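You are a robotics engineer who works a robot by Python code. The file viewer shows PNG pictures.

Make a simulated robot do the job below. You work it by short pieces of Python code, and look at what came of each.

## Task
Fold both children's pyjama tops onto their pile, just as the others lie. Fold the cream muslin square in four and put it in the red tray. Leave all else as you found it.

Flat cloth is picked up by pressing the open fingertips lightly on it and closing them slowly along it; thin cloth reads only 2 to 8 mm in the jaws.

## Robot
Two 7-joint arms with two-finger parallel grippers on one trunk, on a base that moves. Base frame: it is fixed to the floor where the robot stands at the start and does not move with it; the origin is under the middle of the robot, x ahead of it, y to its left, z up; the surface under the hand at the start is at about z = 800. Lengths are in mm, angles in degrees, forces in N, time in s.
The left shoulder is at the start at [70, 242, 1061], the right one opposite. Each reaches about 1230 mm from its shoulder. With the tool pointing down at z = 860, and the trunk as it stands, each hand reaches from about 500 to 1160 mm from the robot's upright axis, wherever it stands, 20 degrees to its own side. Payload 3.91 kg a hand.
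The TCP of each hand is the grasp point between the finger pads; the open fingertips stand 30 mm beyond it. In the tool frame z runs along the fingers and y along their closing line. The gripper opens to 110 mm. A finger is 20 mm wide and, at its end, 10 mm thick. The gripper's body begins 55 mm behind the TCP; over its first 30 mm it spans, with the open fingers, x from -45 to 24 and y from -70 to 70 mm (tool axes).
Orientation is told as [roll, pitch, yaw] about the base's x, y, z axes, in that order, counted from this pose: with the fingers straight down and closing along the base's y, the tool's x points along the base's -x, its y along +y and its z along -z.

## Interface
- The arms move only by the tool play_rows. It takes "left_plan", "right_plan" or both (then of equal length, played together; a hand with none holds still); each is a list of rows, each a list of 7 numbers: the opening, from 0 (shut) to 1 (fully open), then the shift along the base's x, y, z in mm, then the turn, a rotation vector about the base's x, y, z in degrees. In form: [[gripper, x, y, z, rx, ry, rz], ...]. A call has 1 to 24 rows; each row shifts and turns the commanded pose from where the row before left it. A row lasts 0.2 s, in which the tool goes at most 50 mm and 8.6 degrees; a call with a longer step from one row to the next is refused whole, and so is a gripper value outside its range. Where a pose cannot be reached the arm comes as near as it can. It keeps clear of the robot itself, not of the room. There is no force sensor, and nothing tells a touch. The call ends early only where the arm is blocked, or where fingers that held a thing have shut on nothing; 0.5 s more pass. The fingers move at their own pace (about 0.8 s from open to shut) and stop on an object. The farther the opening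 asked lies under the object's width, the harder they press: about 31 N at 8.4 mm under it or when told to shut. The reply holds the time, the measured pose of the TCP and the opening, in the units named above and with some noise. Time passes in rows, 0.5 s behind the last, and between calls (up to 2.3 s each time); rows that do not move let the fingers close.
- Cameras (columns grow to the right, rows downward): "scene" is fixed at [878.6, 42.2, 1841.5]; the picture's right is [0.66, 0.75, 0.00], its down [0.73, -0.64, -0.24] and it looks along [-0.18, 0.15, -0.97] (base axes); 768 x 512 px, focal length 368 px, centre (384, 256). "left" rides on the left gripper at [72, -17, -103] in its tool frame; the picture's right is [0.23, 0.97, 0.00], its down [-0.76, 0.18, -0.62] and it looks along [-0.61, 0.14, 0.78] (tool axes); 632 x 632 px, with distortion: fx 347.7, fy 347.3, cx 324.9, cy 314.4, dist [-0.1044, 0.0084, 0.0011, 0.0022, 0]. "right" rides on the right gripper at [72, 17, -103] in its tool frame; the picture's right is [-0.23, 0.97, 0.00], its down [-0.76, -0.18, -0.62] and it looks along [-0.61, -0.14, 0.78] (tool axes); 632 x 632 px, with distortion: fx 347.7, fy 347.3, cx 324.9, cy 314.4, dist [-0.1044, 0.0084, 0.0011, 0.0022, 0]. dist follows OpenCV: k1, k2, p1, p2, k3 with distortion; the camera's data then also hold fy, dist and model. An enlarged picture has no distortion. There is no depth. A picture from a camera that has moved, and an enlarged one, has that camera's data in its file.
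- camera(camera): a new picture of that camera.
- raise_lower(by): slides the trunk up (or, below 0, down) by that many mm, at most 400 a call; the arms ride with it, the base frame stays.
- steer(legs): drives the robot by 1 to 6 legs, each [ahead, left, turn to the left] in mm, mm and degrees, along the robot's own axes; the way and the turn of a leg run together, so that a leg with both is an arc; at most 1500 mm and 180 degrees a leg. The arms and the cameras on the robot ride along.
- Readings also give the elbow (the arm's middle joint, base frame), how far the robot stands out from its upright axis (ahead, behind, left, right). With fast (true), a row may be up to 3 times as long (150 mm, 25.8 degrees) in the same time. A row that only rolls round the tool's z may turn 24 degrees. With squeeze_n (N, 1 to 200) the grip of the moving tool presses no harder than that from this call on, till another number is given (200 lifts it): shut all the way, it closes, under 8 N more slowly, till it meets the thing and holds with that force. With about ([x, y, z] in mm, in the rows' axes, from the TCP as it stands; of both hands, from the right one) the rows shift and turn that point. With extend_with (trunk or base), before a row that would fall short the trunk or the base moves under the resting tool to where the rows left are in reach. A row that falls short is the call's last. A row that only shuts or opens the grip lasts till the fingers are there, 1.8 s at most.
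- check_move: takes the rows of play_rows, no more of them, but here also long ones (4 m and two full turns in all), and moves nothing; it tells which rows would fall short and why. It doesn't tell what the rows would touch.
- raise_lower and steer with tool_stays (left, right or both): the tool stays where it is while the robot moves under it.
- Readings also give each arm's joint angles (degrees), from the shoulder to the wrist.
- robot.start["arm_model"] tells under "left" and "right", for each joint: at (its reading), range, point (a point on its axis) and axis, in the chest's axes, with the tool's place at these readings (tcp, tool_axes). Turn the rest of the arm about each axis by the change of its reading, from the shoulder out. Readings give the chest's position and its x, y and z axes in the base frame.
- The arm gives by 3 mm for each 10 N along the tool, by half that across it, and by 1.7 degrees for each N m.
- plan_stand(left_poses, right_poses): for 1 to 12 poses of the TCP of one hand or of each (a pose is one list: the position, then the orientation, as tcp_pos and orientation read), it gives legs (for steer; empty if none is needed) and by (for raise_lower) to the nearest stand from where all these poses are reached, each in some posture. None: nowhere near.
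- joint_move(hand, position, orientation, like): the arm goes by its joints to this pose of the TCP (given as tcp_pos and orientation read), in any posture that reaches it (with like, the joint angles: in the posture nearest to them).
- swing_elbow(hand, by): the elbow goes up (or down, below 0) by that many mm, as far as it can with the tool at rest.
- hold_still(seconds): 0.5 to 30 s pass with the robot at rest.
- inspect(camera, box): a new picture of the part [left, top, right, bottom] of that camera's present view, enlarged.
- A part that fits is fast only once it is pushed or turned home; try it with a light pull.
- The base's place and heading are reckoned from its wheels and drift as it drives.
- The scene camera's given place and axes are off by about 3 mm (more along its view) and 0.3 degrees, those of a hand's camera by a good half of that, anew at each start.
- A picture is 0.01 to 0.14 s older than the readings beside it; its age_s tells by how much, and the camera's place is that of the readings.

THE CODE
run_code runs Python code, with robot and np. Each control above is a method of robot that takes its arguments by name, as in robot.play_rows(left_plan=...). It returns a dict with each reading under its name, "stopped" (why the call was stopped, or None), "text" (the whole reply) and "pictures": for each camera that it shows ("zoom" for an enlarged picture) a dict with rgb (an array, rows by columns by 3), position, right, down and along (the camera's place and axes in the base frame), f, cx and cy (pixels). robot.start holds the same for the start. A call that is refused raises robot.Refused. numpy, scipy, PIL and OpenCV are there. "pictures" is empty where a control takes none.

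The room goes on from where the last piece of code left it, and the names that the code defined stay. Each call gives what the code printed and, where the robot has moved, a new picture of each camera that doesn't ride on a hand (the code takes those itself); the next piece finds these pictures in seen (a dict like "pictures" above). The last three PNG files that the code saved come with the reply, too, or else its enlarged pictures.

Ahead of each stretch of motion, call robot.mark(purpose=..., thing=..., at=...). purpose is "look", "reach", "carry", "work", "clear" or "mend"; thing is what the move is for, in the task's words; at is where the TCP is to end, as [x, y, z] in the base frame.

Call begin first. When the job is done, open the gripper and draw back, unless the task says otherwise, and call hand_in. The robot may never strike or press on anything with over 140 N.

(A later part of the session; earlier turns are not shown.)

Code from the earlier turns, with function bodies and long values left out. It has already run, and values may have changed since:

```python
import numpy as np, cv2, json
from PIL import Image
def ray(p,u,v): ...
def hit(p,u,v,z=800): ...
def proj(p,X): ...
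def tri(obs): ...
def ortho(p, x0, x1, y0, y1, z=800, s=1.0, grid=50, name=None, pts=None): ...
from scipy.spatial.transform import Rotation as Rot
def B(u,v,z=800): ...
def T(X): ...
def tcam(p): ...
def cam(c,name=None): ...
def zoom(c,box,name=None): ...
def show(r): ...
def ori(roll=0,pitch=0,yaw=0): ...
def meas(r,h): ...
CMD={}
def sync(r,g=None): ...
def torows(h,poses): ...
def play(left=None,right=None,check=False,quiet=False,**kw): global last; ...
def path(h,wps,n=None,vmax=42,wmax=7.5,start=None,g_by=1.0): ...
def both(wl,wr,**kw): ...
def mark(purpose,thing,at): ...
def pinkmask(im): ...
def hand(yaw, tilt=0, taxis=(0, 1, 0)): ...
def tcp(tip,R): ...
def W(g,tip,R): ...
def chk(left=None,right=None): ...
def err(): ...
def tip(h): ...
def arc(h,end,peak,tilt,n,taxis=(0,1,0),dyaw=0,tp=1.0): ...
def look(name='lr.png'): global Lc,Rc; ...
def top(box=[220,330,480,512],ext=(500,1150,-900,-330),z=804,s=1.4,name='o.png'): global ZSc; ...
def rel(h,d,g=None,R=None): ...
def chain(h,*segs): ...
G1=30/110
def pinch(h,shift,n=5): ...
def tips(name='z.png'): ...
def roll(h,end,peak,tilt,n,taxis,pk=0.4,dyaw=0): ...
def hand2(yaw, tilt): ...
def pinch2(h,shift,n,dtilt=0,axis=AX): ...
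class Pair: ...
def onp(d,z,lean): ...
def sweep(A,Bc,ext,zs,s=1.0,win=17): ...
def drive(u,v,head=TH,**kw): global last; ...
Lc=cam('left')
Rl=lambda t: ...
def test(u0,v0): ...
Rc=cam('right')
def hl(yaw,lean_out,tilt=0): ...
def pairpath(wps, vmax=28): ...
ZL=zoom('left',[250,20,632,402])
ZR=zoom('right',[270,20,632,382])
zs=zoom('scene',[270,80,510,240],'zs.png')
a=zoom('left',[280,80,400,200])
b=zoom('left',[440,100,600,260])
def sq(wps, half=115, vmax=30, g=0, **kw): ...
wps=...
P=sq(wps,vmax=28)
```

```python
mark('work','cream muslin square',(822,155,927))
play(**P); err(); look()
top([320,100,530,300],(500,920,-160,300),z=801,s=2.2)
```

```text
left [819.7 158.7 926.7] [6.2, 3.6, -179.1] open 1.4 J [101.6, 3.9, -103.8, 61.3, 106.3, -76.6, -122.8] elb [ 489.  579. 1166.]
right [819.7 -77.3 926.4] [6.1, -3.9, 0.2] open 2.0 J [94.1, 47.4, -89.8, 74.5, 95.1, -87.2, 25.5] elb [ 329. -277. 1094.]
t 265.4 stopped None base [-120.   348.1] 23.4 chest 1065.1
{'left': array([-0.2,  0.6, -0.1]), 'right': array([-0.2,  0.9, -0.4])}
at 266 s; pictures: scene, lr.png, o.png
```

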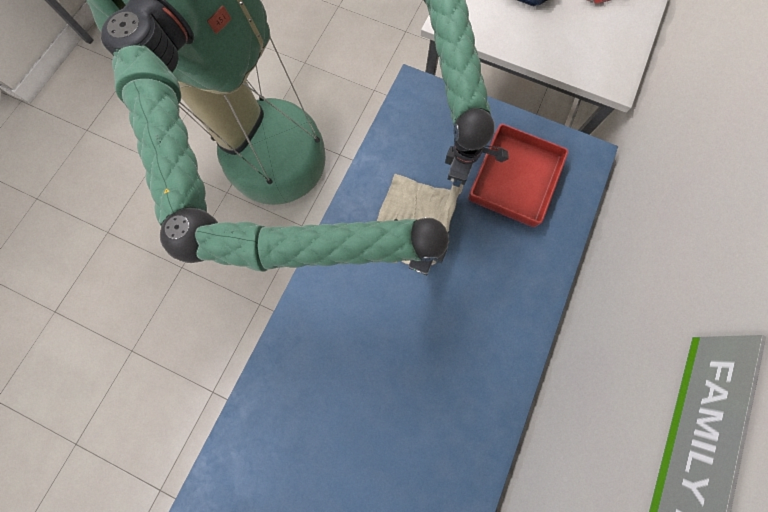

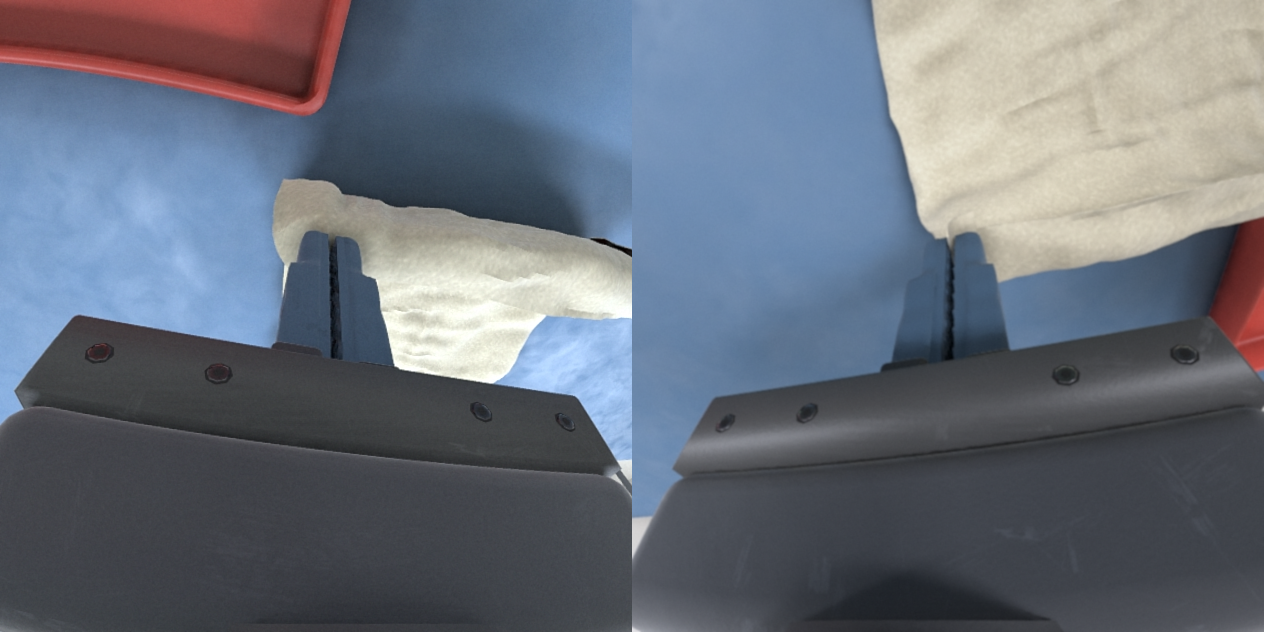

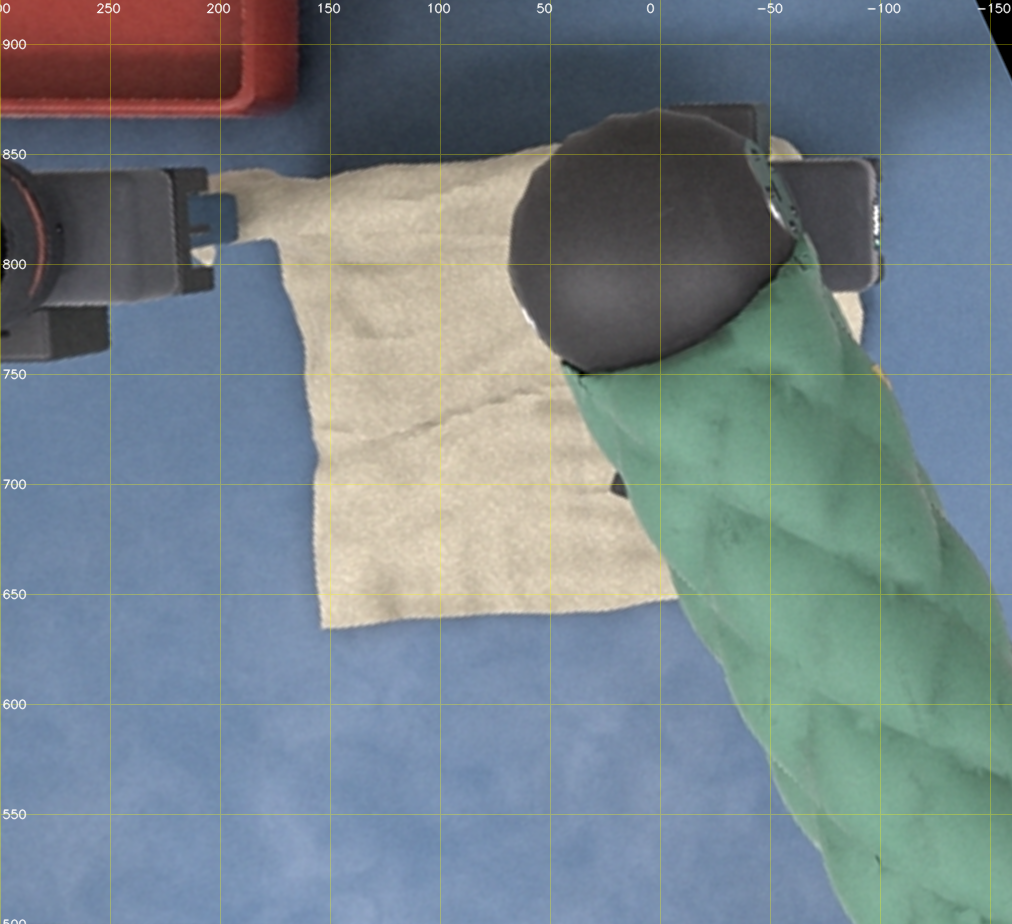

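```python
a=ortho(Lc,580,880,-200,220,z=801.5,s=2); b=ortho(Rc,580,880,-200,220,z=801.5,s=2)
Image.fromarray(np.vstack([a,b])).save('o2.png')
zs=zoom('scene',[360,165,480,285],'zs.png')
ZL=zoom('left',[380,260,580,420],'z.png')
```

```text
at 266 s; pictures: o2.png, zs.png, z.png
```

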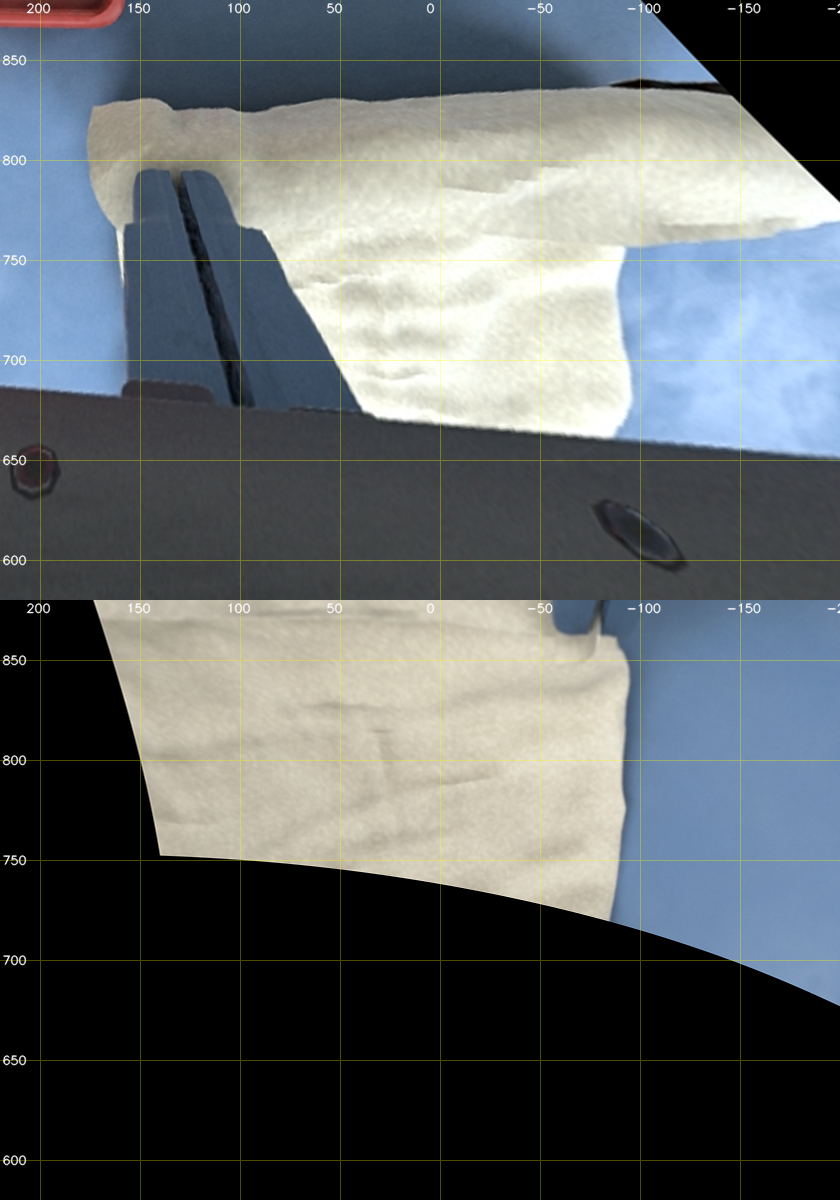

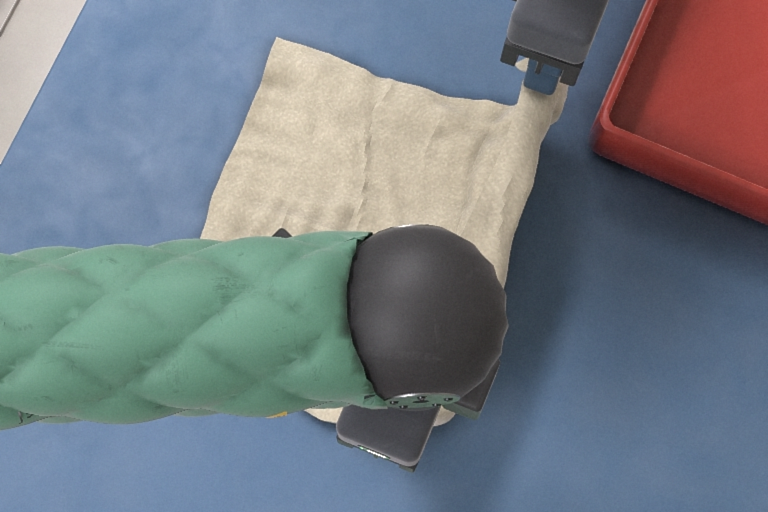

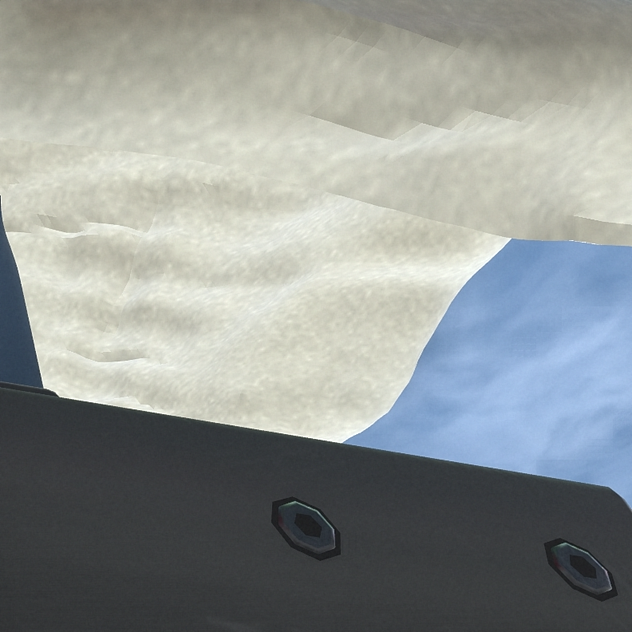

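```python
zs=zoom('scene',[380,165,470,225],'zs.png')
a=zoom('right',[200,0,400,200]); b=zoom('left',[230,150,400,320])
Image.fromarray(np.hstack([a['rgb'],b['rgb']])).save('z.png')
im=ortho(zs,620,850,-20,200,z=801,s=4,grid=0).astype(float).mean(2)
im=np.clip((im-150)*4,0,255).astype(np.uint8); Image.fromarray(im).save('o2.png')
```

```text
at 266 s; pictures: zs.png, z.png, o2.png
```

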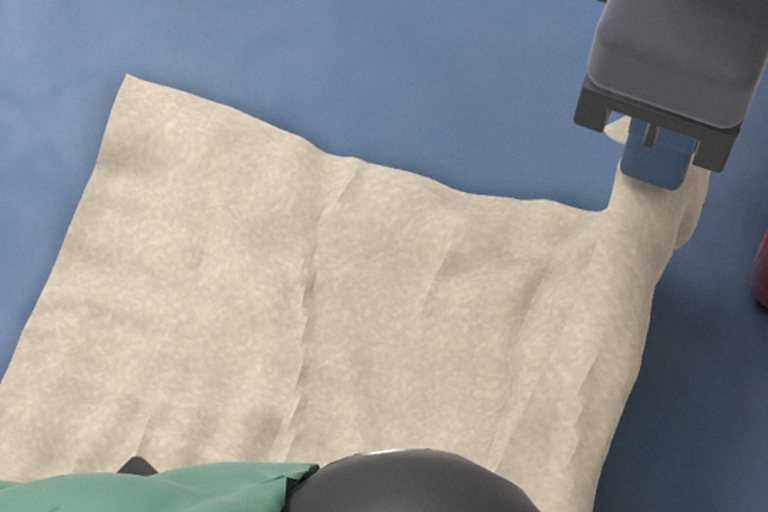

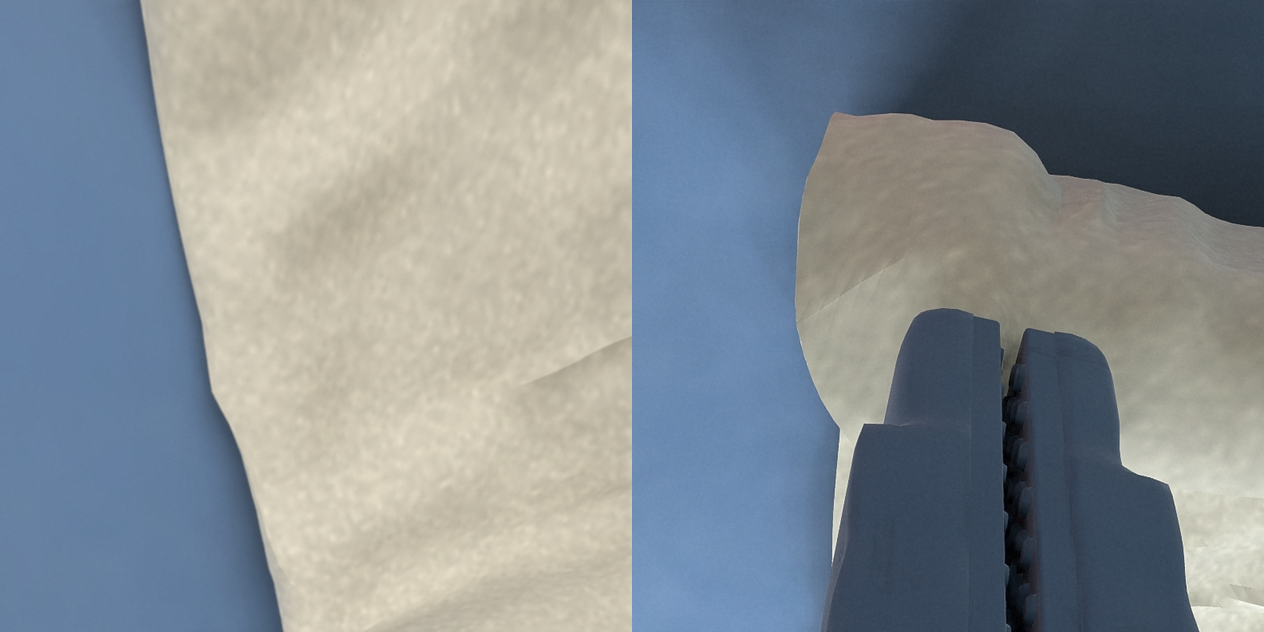

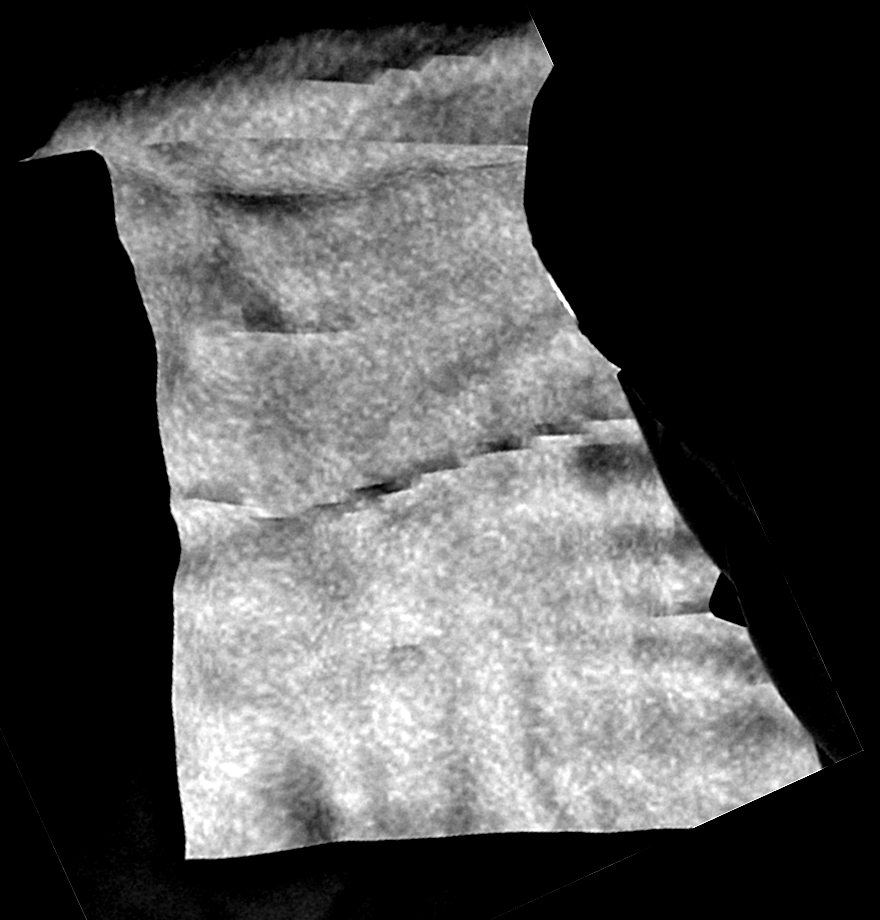

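```python
S=cam('scene')
print('far corner',hit(S,617,147).round(0),'far edge',hit(S,498,510).round(0))
# reach from base (100,220) emulated by shifting the targets
sh=np.array([-120-100,348-220,0.])
def S_(wps): return [(np.array(m,float)+sh,l,t) for m,l,t in wps]
wps=[((800,60,1000),0,8),((850,84,1110),0,8)]+S_([((1080,-44,1085),0,8),((1000,-44,1045),0,8),((880,-44,950),0,8),((800,-44,860),0,6),((760,-44,805),0,3)])
r=play(**sq(wps,vmax=40),check=True)
```

```text
far corner [1233.  524.  800.] far edge [1240. -574.  800.]
left 20 max step 38.0 2.1
right 20 max step 38.0 2.1
every row is in reach
at 266 s; pictures: scene
```

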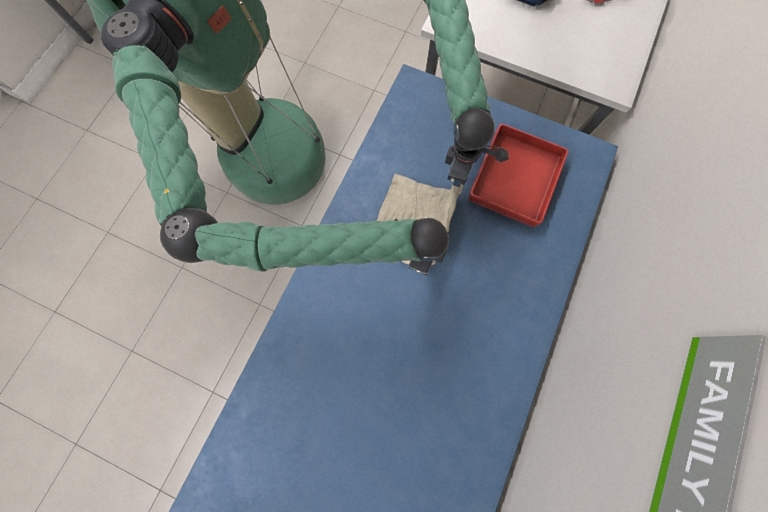

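```python
def pr2(wps,vmax=40,g=0,half=57.5,**kw):
    wl=[W(g,np.array(m,float)+[half,0,0],hl(-179.5,3,t)) for m,t in wps]
    wr=[W(g,np.array(m,float)-[half,0,0],hl(0.5,-3,t)) for m,t in wps]
    return both(wl,wr,vmax=vmax,**kw)
wps=[(np.array(m,float)+sh,t) for m,t in [((976,90,850),0),((976,90,800),0),((976,200,875),-15),((976,400,875),-20),((976,500,875),-20),((976,370,880),0),((976,240,812),25)]]
r=play(**pr2(wps,vmax=48),check=True)
```

```text
left 26 max step 36.1 5.6
right 26 max step 46.5 7.3
left hand would fall short: row 9 (row 9: the arm would meet the other arm; short by 9.0 mm and 2.0 degrees; another posture of the arm reaches the last pose; with extend_with the robot looks for a place from which the rows are in reach)
right hand would fall short: row 9 (row 9: the arm would meet the other arm; short by 25.0 mm and 0.0 degrees; another posture of the arm reaches the last pose; with extend_with the robot looks for a place from which the rows are in reach)
at 266 s; pictures: scene
```

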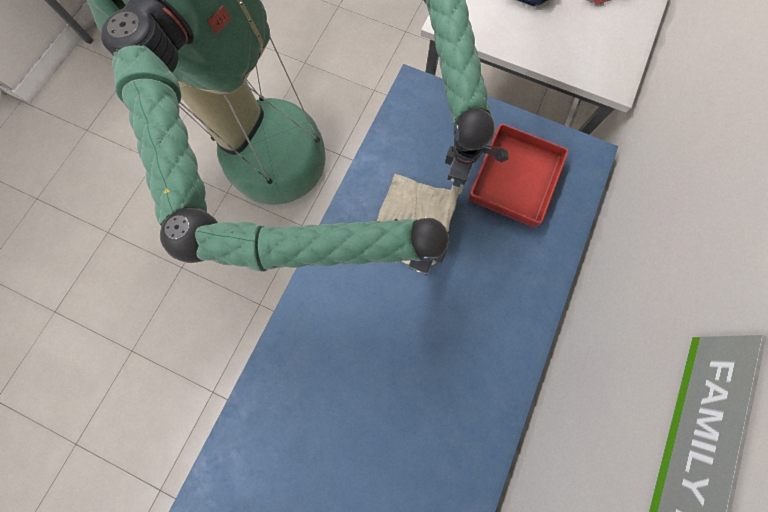

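```python
import io,contextlib
def quietchk(P):
    with contextlib.redirect_stdout(io.StringIO()):
        r=play(**P,check=True)
    return r['text'][:260]
for bu,bv in [(100,260),(100,290),(120,290),(60,280)]:
    sh=np.array([-120-bu,348-bv,0.])
    w1=[((800,60,1000),0,8)]+S_([((1080,-44,1085),0,8),((1000,-44,1045),0,8),((880,-44,950),0,8),((800,-44,860),0,6),((760,-44,805),0,3)])
    w2=[(np.array(m,float)+sh,t) for m,t in [((976,90,850),0),((976,90,800),0),((976,200,875),-10),((976,400,875),-10),((976,490,875),-10),((976,370,880),0),((976,240,812),25)]]
    print(bu,bv,'|',quietchk(sq(w1,vmax=40)),'|',quietchk(pr2(w2,vmax=48)))
```

```text
100 260 | every row is in reach | left hand would fall short: row 17 (row 17: the arm would meet the other arm; short by 29.0 mm and 2.0 degrees; another posture of the arm reaches the last pose; with extend_with the robot looks for a place from which the rows are in reach)
right hand would fa
100 290 | every row is in reach | left hand would fall short: row 17 (row 17: the arm would meet the other arm; short by 34.0 mm and 3.0 degrees; another posture of the arm reaches the last pose; with extend_with the robot looks for a place from which the rows are in reach)
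right hand would fa
120 290 | every row is in reach | left hand would fall short: row 17 (row 17: the arm would meet the other arm; short by 20.0 mm and 1.0 degrees; another posture of the arm reaches the last pose; with extend_with the robot looks for a place from which the rows are in reach)
right hand would fa
60 280 | left hand would fall short: row 7 (row 7: the arm is stretched; short by 16.0 mm and 0.0 degrees; another posture of the arm reaches the last pose; with extend_with the robot looks for a place from which the rows are in reach) | left hand would fall short: row 16, 17 (row 16: the arm would meet the other arm; short by 10.0 mm and 1.0 degrees; another posture of the arm reaches the last pose; with extend_with the robot looks for a place from which the rows are in reach)
right hand woul
at 266 s; pictures: scene
```

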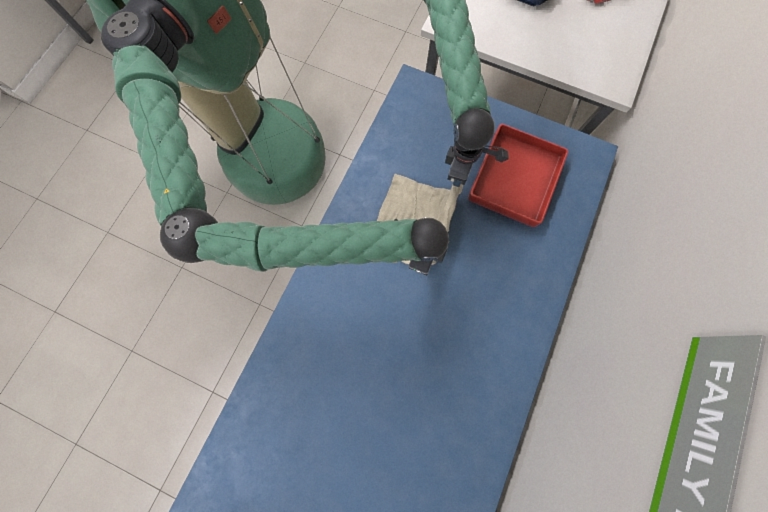

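```python
def pr3(wps,vmax=40,g=0,half=57.5,**kw):
    wl=[W(g,np.array(m,float)+[half,0,0],hl(-179.5,a,t)) for m,t,a,b in wps]
    wr=[W(g,np.array(m,float)-[half,0,0],hl(0.5,-b,t)) for m,t,a,b in wps]
    return both(wl,wr,vmax=vmax,**kw)
for bu,bv in [(110,260),(110,290)]:
  for a,b in [(3,9),(6,10),(8,14)]:
    sh=np.array([-120-bu,348-bv,0.])
    w2=[(np.array(m,float)+sh,t,x,y) for m,t,x,y in [((976,90,850),0,3,3),((976,90,800),0,3,3),((976,200,875),-10,3,4),((976,400,875),-10,a,b),((976,490,875),-10,a,b),((976,370,880),0,a,b*0.8),((976,240,812),25,3,3)]]
    print(bu,bv,a,b,'|',quietchk(pr3(w2,vmax=48))[:130])
```

```text
110 260 3 9 | left hand would fall short: row 11 (row 11: the arm would meet the other arm; short by 27.0 mm and 3.0 degrees; another posture of
110 260 6 10 | right hand would fall short: row 11 (row 11: the arm would meet the other arm; short by 70.0 mm and 8.0 degrees; another posture o
110 260 8 14 | every row is in reach
110 290 3 9 | every row is in reach
110 290 6 10 | every row is in reach
110 290 8 14 | every row is in reach
at 266 s; pictures: scene
```

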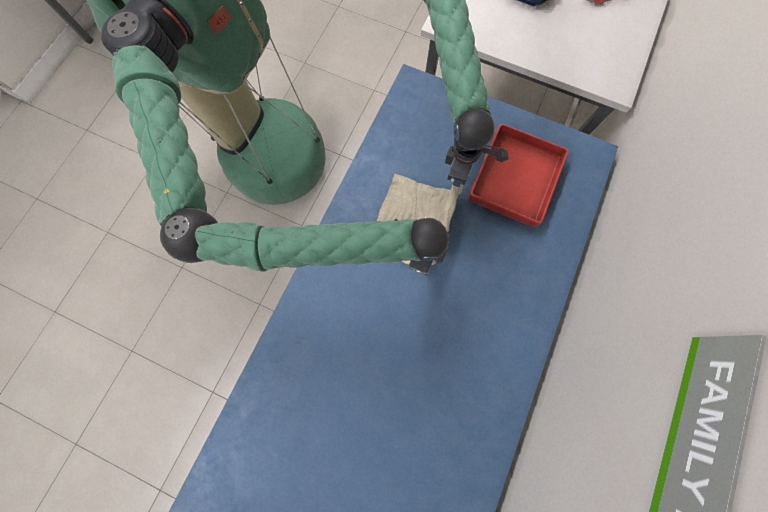

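```python
P=sq([((800,32,990),-3,8),((812,12,1150),0,8)],vmax=38)
r=play(**P,check=True)
if 'every row' in r['text']:
    mark('mend','cream muslin square',(812,127,1180))
    play(**P,quiet=True)
    mark('carry','cream muslin square',(1040,88,1180))
    drive(110,290)
    print(tip('left'),tip('right')); look()
    S=cam('scene'); uv=proj(S,np.array([1040,-30,1000.])); zs=zoom('scene',[uv[0]-135,uv[1]-100,uv[0]+135,uv[1]+80],'zs.png')
```

```text
left 9 max step 35.2 1.0
right 9 max step 35.3 1.0
every row is in reach
left [1054.6   91.8 1180.5] [8.0, -0.1, -178.5] open 1.4 J [112.2, -3.2, -94.6, 43.9, 114.6, -95.2, -129.3] elb [ 690.  464. 1266.]
right [1059.3 -146.  1179.9] [8.1, 0.0, 1.6] open 2.0 J [107.9, 42.1, -85.3, 60.6, 101.2, -107.8, 20.5] elb [ 593. -288. 1200.]
t 271.8 stopped None base [122.9 292.3] 24.6 chest 1065.2
[1054.69786085   87.63102197 1150.79200319] [1059.14656643 -141.77794549 1150.19929027]
at 272 s; pictures: scene, lr.png, zs.png
```

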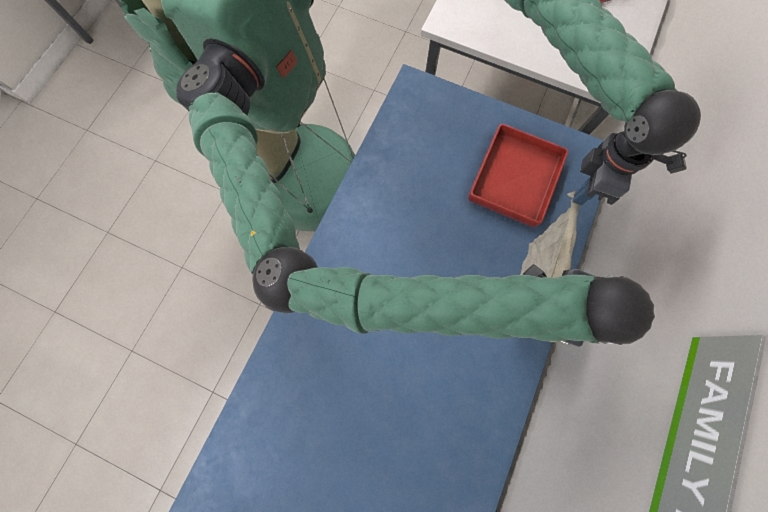

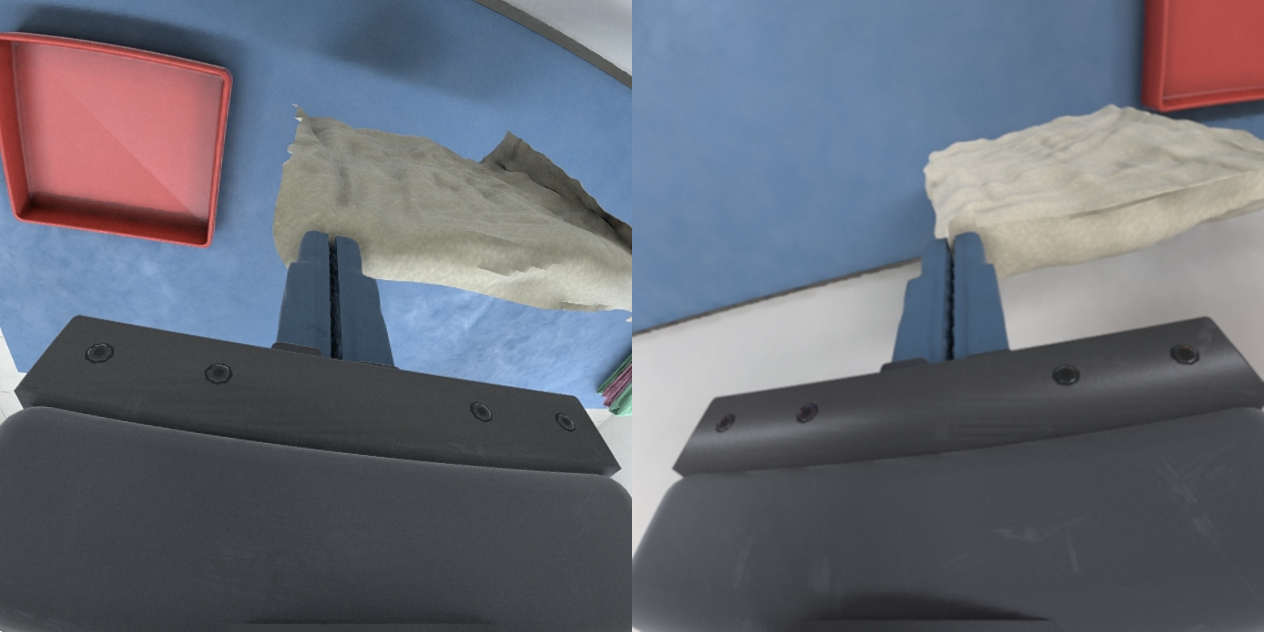

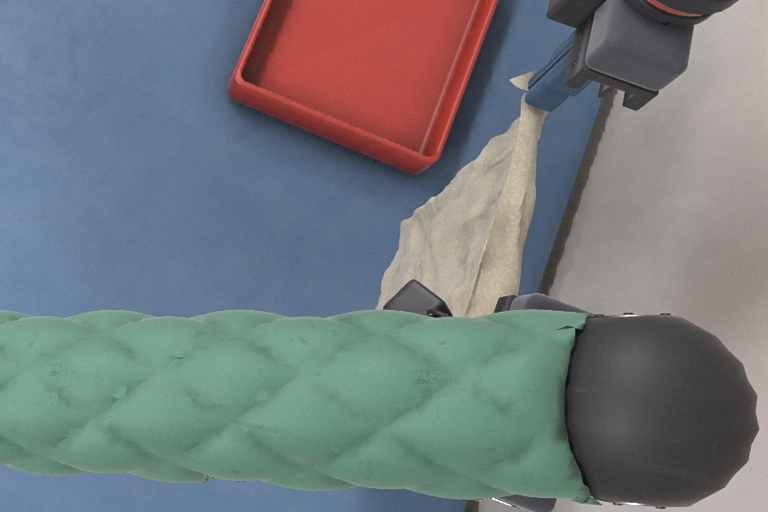

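```python
wps=[((1078,-40,1105),0,8),((1065,-44,1070),0,8),((990,-44,1035),0,8),((880,-44,945),0,7),((805,-44,855),0,5),((775,-44,815),0,3),((758,-44,804),0,2)]
P=sq(wps,vmax=28)
r=play(**P,check=True)
if 'every row' in r['text']:
    mark('mend','cream muslin square',(758,71,834))
    play(**P); err(); look()
    MB3=[370,160,590,350]; ME3=(690,1130,-260,200)
    top(MB3,ME3,z=801,s=2)
```

```text
left 20 max step 27.6 1.2
right 20 max step 27.5 1.2
every row is in reach
left [757.6  73.2 833.5] [2.4, 0.1, -179.6] open 1.4 J [102.7, 7.2, -107.2, 101.6, 99.0, -69.9, -88.3] elb [ 721.  565. 1174.]
right [ 757.4 -158.7  833.1] [2.1, 0.0, 0.6] open 2.0 J [88.4, 76.1, -92.3, 118.3, 88.9, -85.3, 41.5] elb [ 354. -468. 1060.]
t 277.3 stopped None base [122.7 292.3] 24.6 chest 1065.4
{'left': array([-0.4,  1.1, -0.5]), 'right': array([-0.6,  1.4, -0.9])}
at 277 s; pictures: scene, lr.png, o.png
```

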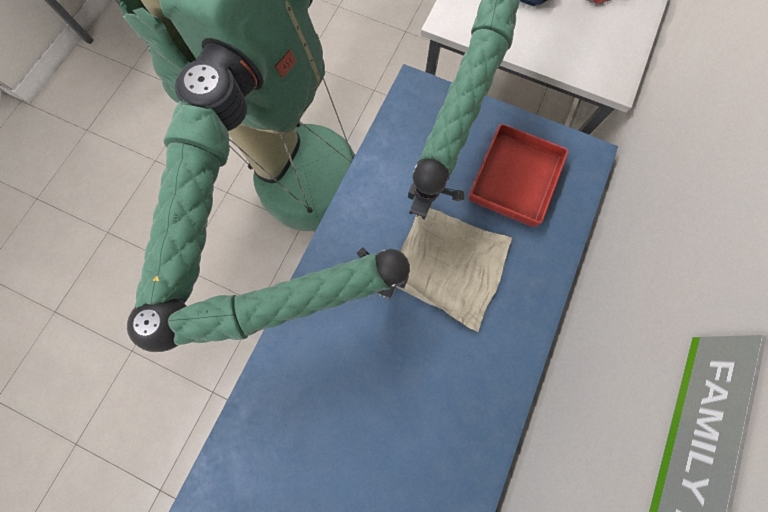

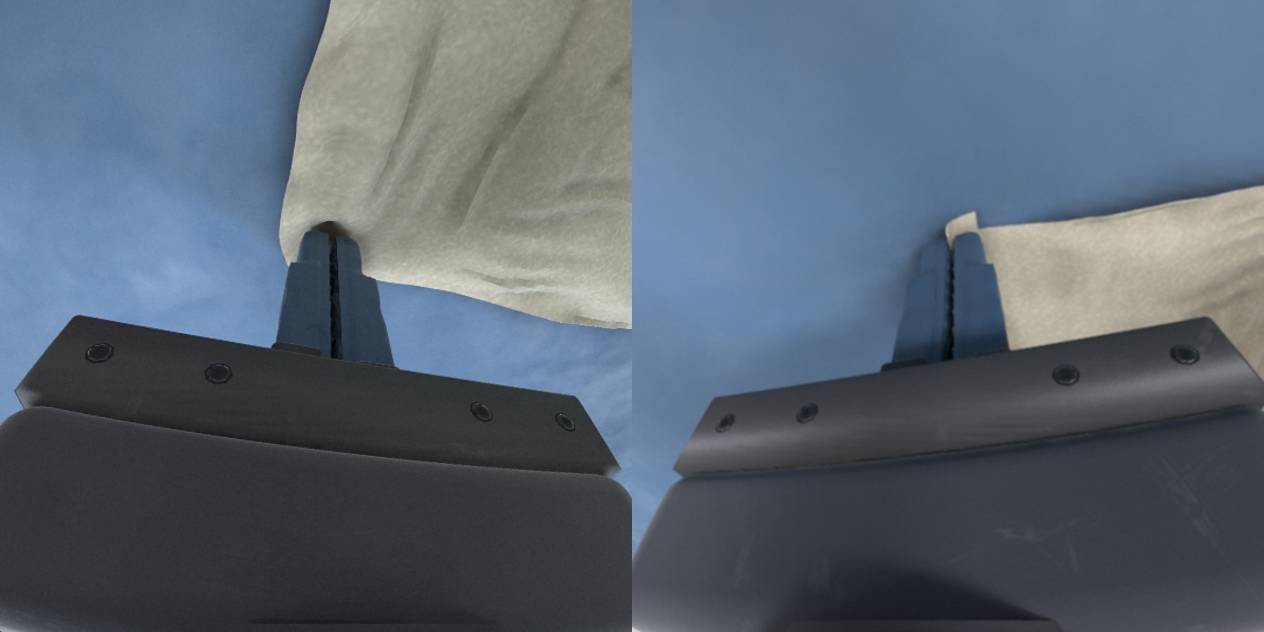

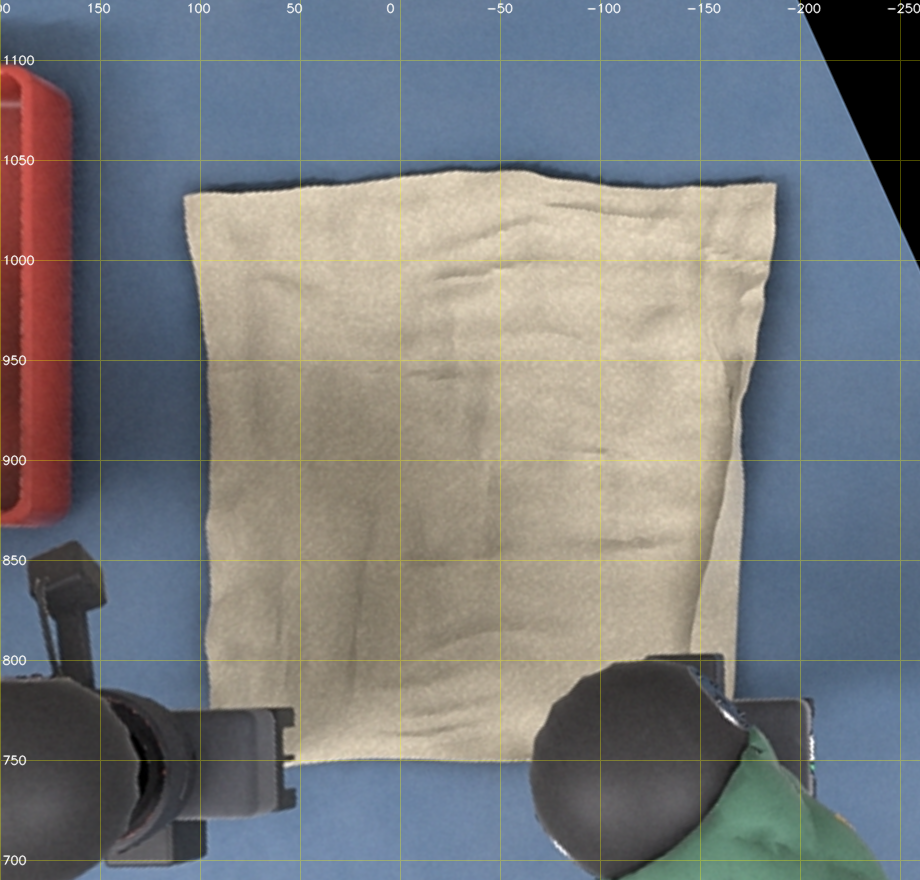

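```python
mark('clear','cream muslin square',(758,-215,845))
R0=CMD['right']['R']; t=tip('right'); g=10/110
pr=[W(g,t+[0,-2,0.3],R0),W(g,t+[0,-5,0.3],R0),W(g,t+[0,-13,0.3],R0),W(g,t+[0,-24,0],R0),W(g,t+[0,-36,-0.3],R0),W(g,t+[0,-48,0],R0),W(g,t+[0,-58,6],R0),W(g,t+[0,-62,18],R0)]
play(right=pr); err(); look()
top(MB3,ME3,z=801,s=2)
```

```text
left [757.5  73.2 833.6] [2.2, 0.0, -179.6] open 1.4 J [102.7, 7.2, -107.2, 101.5, 99.1, -70.0, -88.3] elb [ 720.  564. 1175.]
right [ 757.4 -222.1  851.5] [2.1, 0.1, 0.6] open 9.9 J [88.4, 80.1, -90.0, 115.0, 90.4, -87.3, 34.1] elb [ 318. -479. 1062.]
t 279.5 stopped None base [122.7 292.3] 24.6 chest 1065.3
{'left': array([-0.5,  1.2, -0.4]), 'right': array([-0.6, -0.1, -0.5])}
at 280 s; pictures: scene, lr.png, o.png
```

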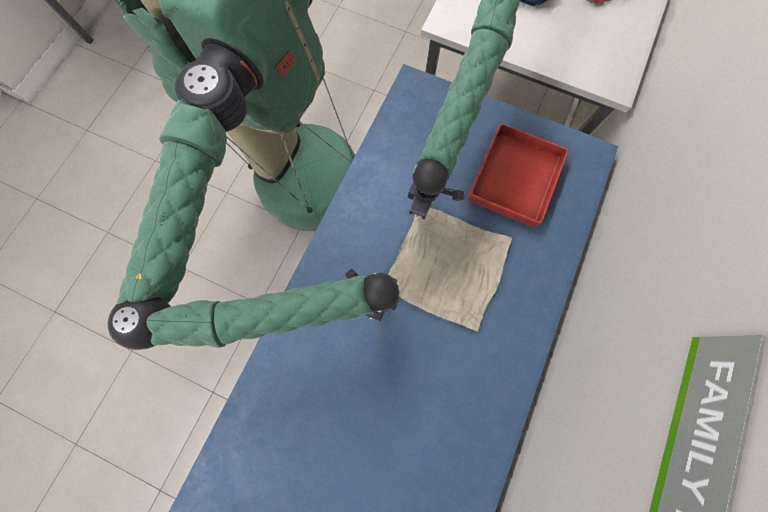

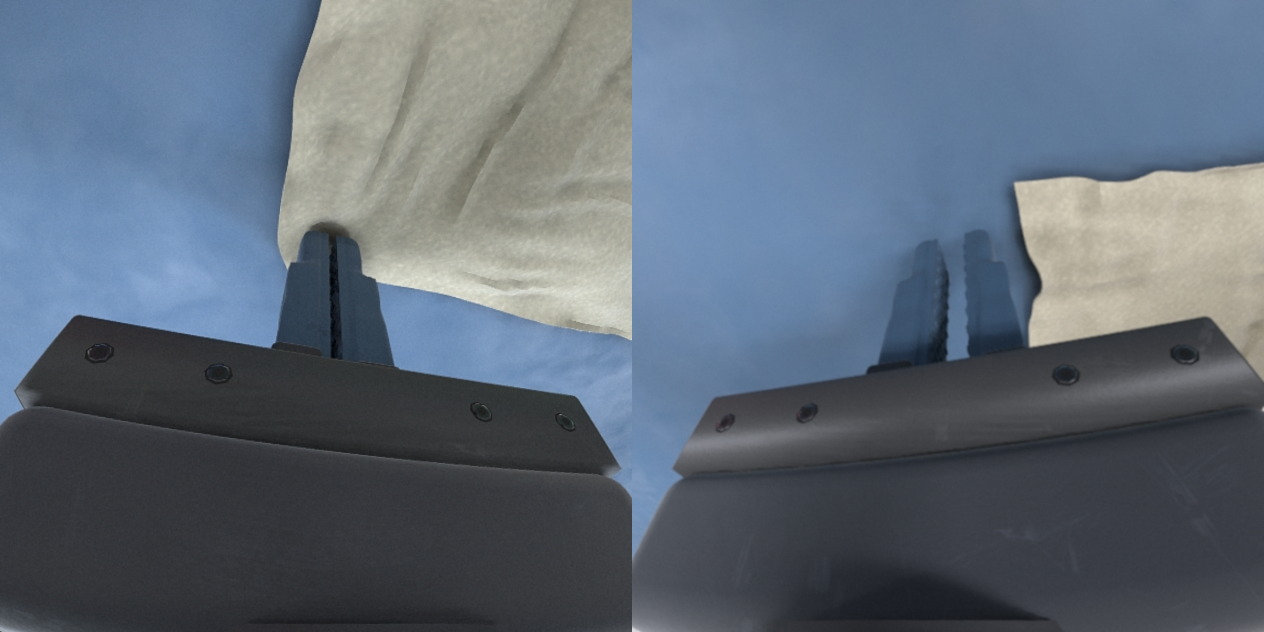

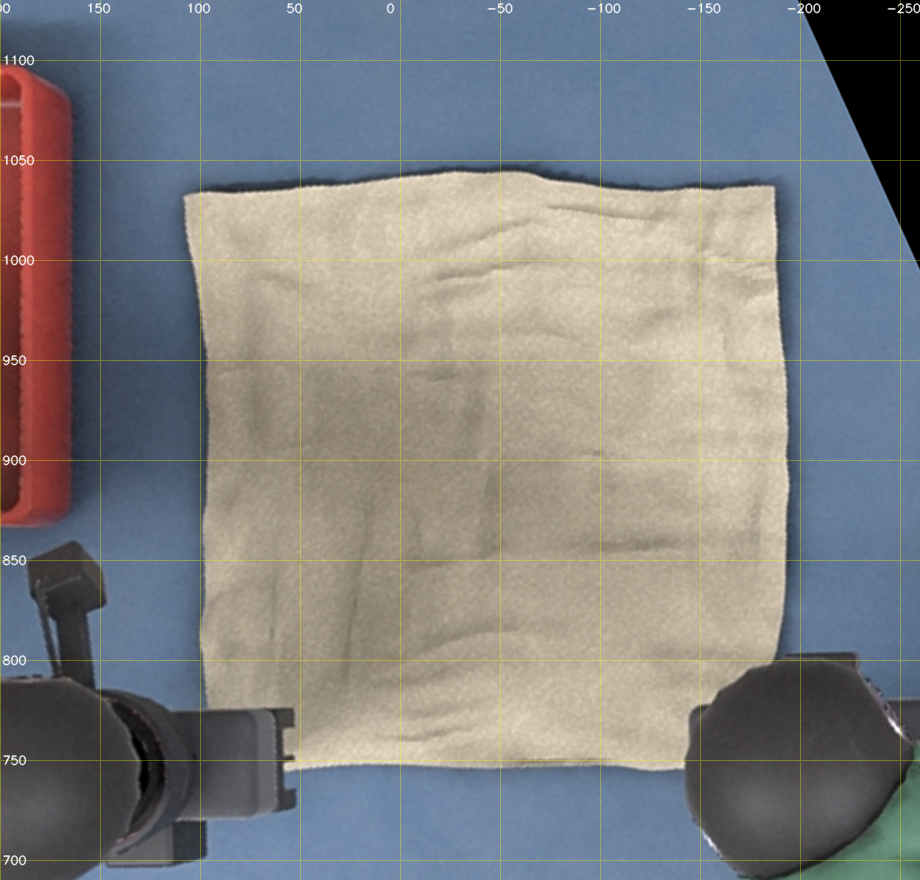

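```python
mark('clear','cream muslin square',(760,90,860))
t=tip('left'); R1=hl(-179.5,0,-1)
pl=[W(0,t+[0,0,-1.5],R1),W(12/110,t+[0,5,-2],R1),W(24/110,t+[0,11,-2],R1),W(34/110,t+[0,16,-2],R1),W(34/110,t+[0,19,-1.5],R1),W(34/110,t+[0,20,10],R1),W(34/110,t+[2,20,28],R1)]
play(left=pl,quiet=True)
mark('reach','cream muslin square',(766,90,865))
def spin(h,yaw0,yaw1,tipend,n,g,lift=12):
    t0=tip(h); R0=CMD[h]['R']; out=[]
    k=np.arange(n)+0.5; w=np.minimum(1,np.minimum(k/1.2,(n-k)/1.5)); w=np.cumsum(w)/w.sum()
    Re=hand(yaw1); rv=(Re*R0.inv()).as_rotvec()
    for s in w: out.append(W(CMD[h]['g']+(g-CMD[h]['g'])*s,t0+(np.array(tipend)-t0)*s+[0,0,lift*np.sin(np.pi*s)],Rot.from_rotvec(rv*s)*R0))
    return out
pl=spin('left',-179.5,-90,(766,90,836),12,G1); pr=spin('right',0.5,90,(766,-177,836),12,G1,lift=20)
r=play(left=pl,right=pr,check=True)
if 'every row' in r['text']:
    play(left=pl,right=pr); err(); look()
    a=ortho(Lc,700,860,0,150,z=801.5,s=4,grid=10); b=ortho(Rc,700,860,-240,-90,z=801.5,s=4,grid=10)
    Image.fromarray(np.hstack([a,b])).save('o2.png')
    top(MB3,ME3,z=801,s=2)
```

```text
left 12 max step 3.8 8.3
right 12 max step 8.1 8.3
every row is in reach
left [765.4  89.  865.9] [-0.2, 0.0, -90.1] open 30.6 J [111.1, 6.1, -112.9, 101.4, 107.8, -66.7, -2.5] elb [ 701.  556. 1248.]
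right [ 765.6 -177.1  865.4] [0.2, -0.3, 89.7] open 29.9 J [90.6, 76.2, -91.0, 116.8, 89.7, -89.3, -49.2] elb [ 353. -468. 1068.]
t 285.0 stopped None base [122.7 292.3] 24.6 chest 1065.9
{'left': array([-0.6, -1. , -0.1]), 'right': array([-0.4, -0.1, -0.6])}
at 285 s; pictures: scene, lr.png, o2.png, o.png
```

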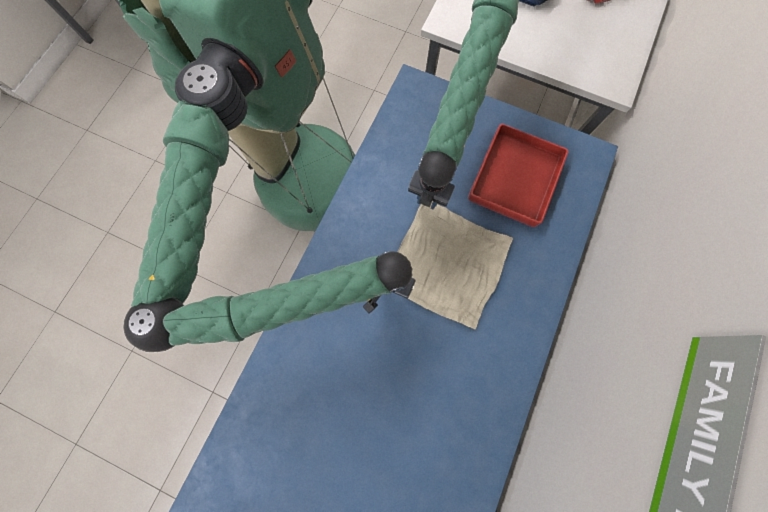

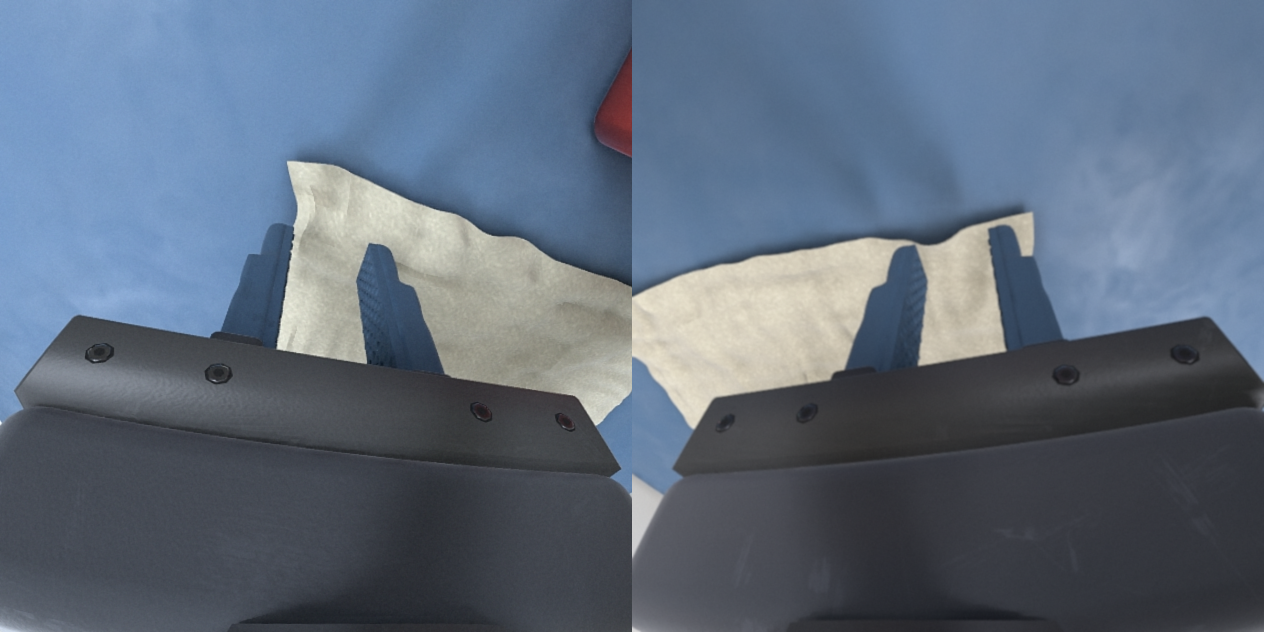

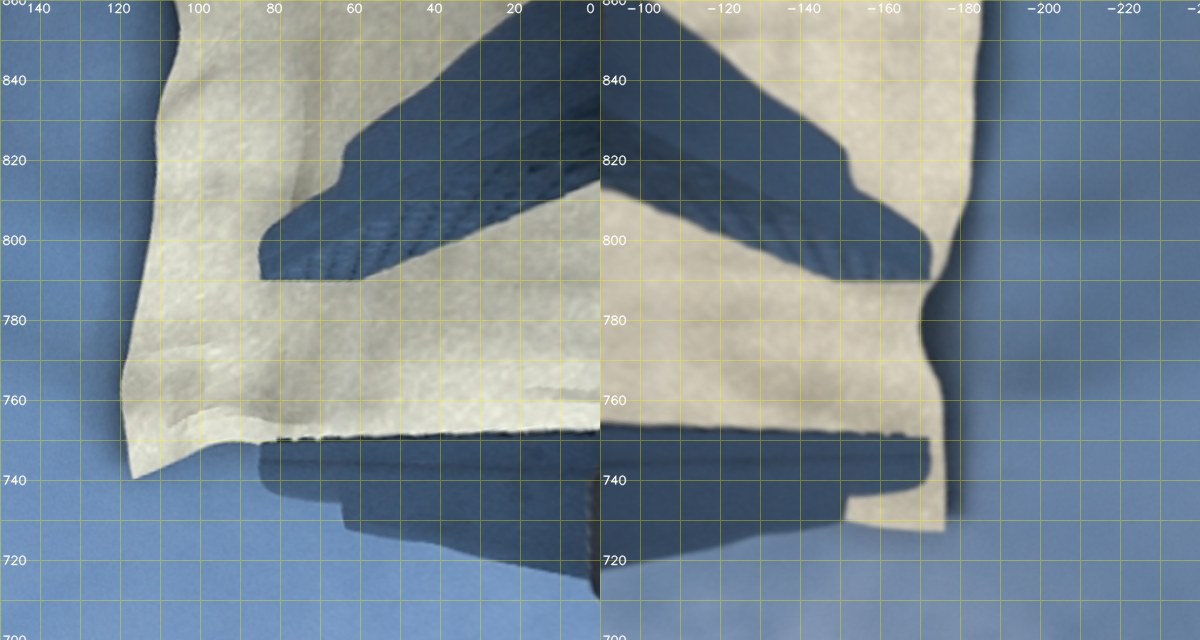

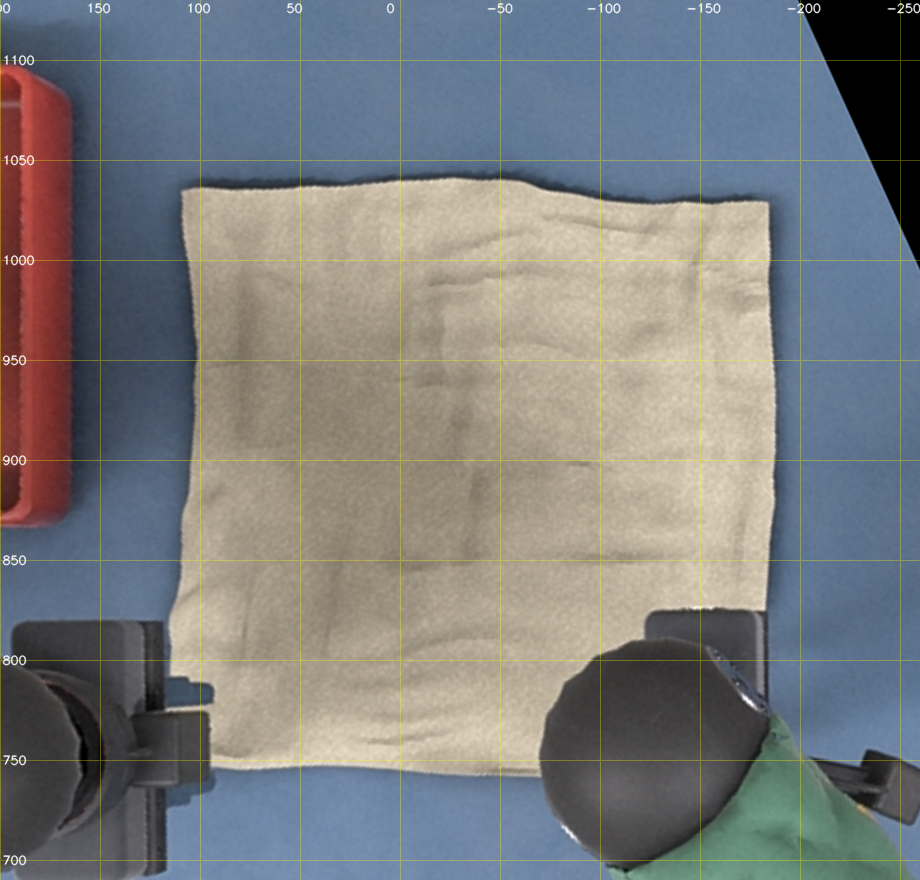

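```python
mark('reach','cream muslin square',(780,105,829))
RL=hand(-90); RR=hand(90)
pl=path('left',[W(G1,(766,103,818),RL),W(G1,(766,105,801.5),RL)],n=4)+[W(G1,(766,105,799.3),RL)]
pr=path('right',[W(G1,(751,-166,818),RR),W(G1,(749,-164,801.5),RR)],n=4)+[W(G1,(749,-164,799.5),RR)]
play(left=pl,right=pr,quiet=True)
play(left=pinch('left',(14,0,0),6),right=pinch('right',(14,0,0),6)); err(); tips()
```

```text
left [779.3 104.2 831.3] [-0.2, 0.0, -90.0] open 2.4 J [108.9, 6.9, -114.9, 100.8, 105.5, -65.0, -3.5] elb [ 708.  563. 1227.]
right [ 761.5 -163.8  831.3] [-0.1, -0.1, 90.1] open 2.0 J [87.6, 75.5, -91.7, 117.7, 87.2, -86.4, -47.9] elb [ 359. -467. 1059.]
t 287.9 stopped None base [122.7 292.3] 24.6 chest 1066.2
{'left': array([-0.7, -0.8,  2. ]), 'right': array([-1.5,  0.2,  1.8])}
at 288 s; pictures: scene, z.png
```

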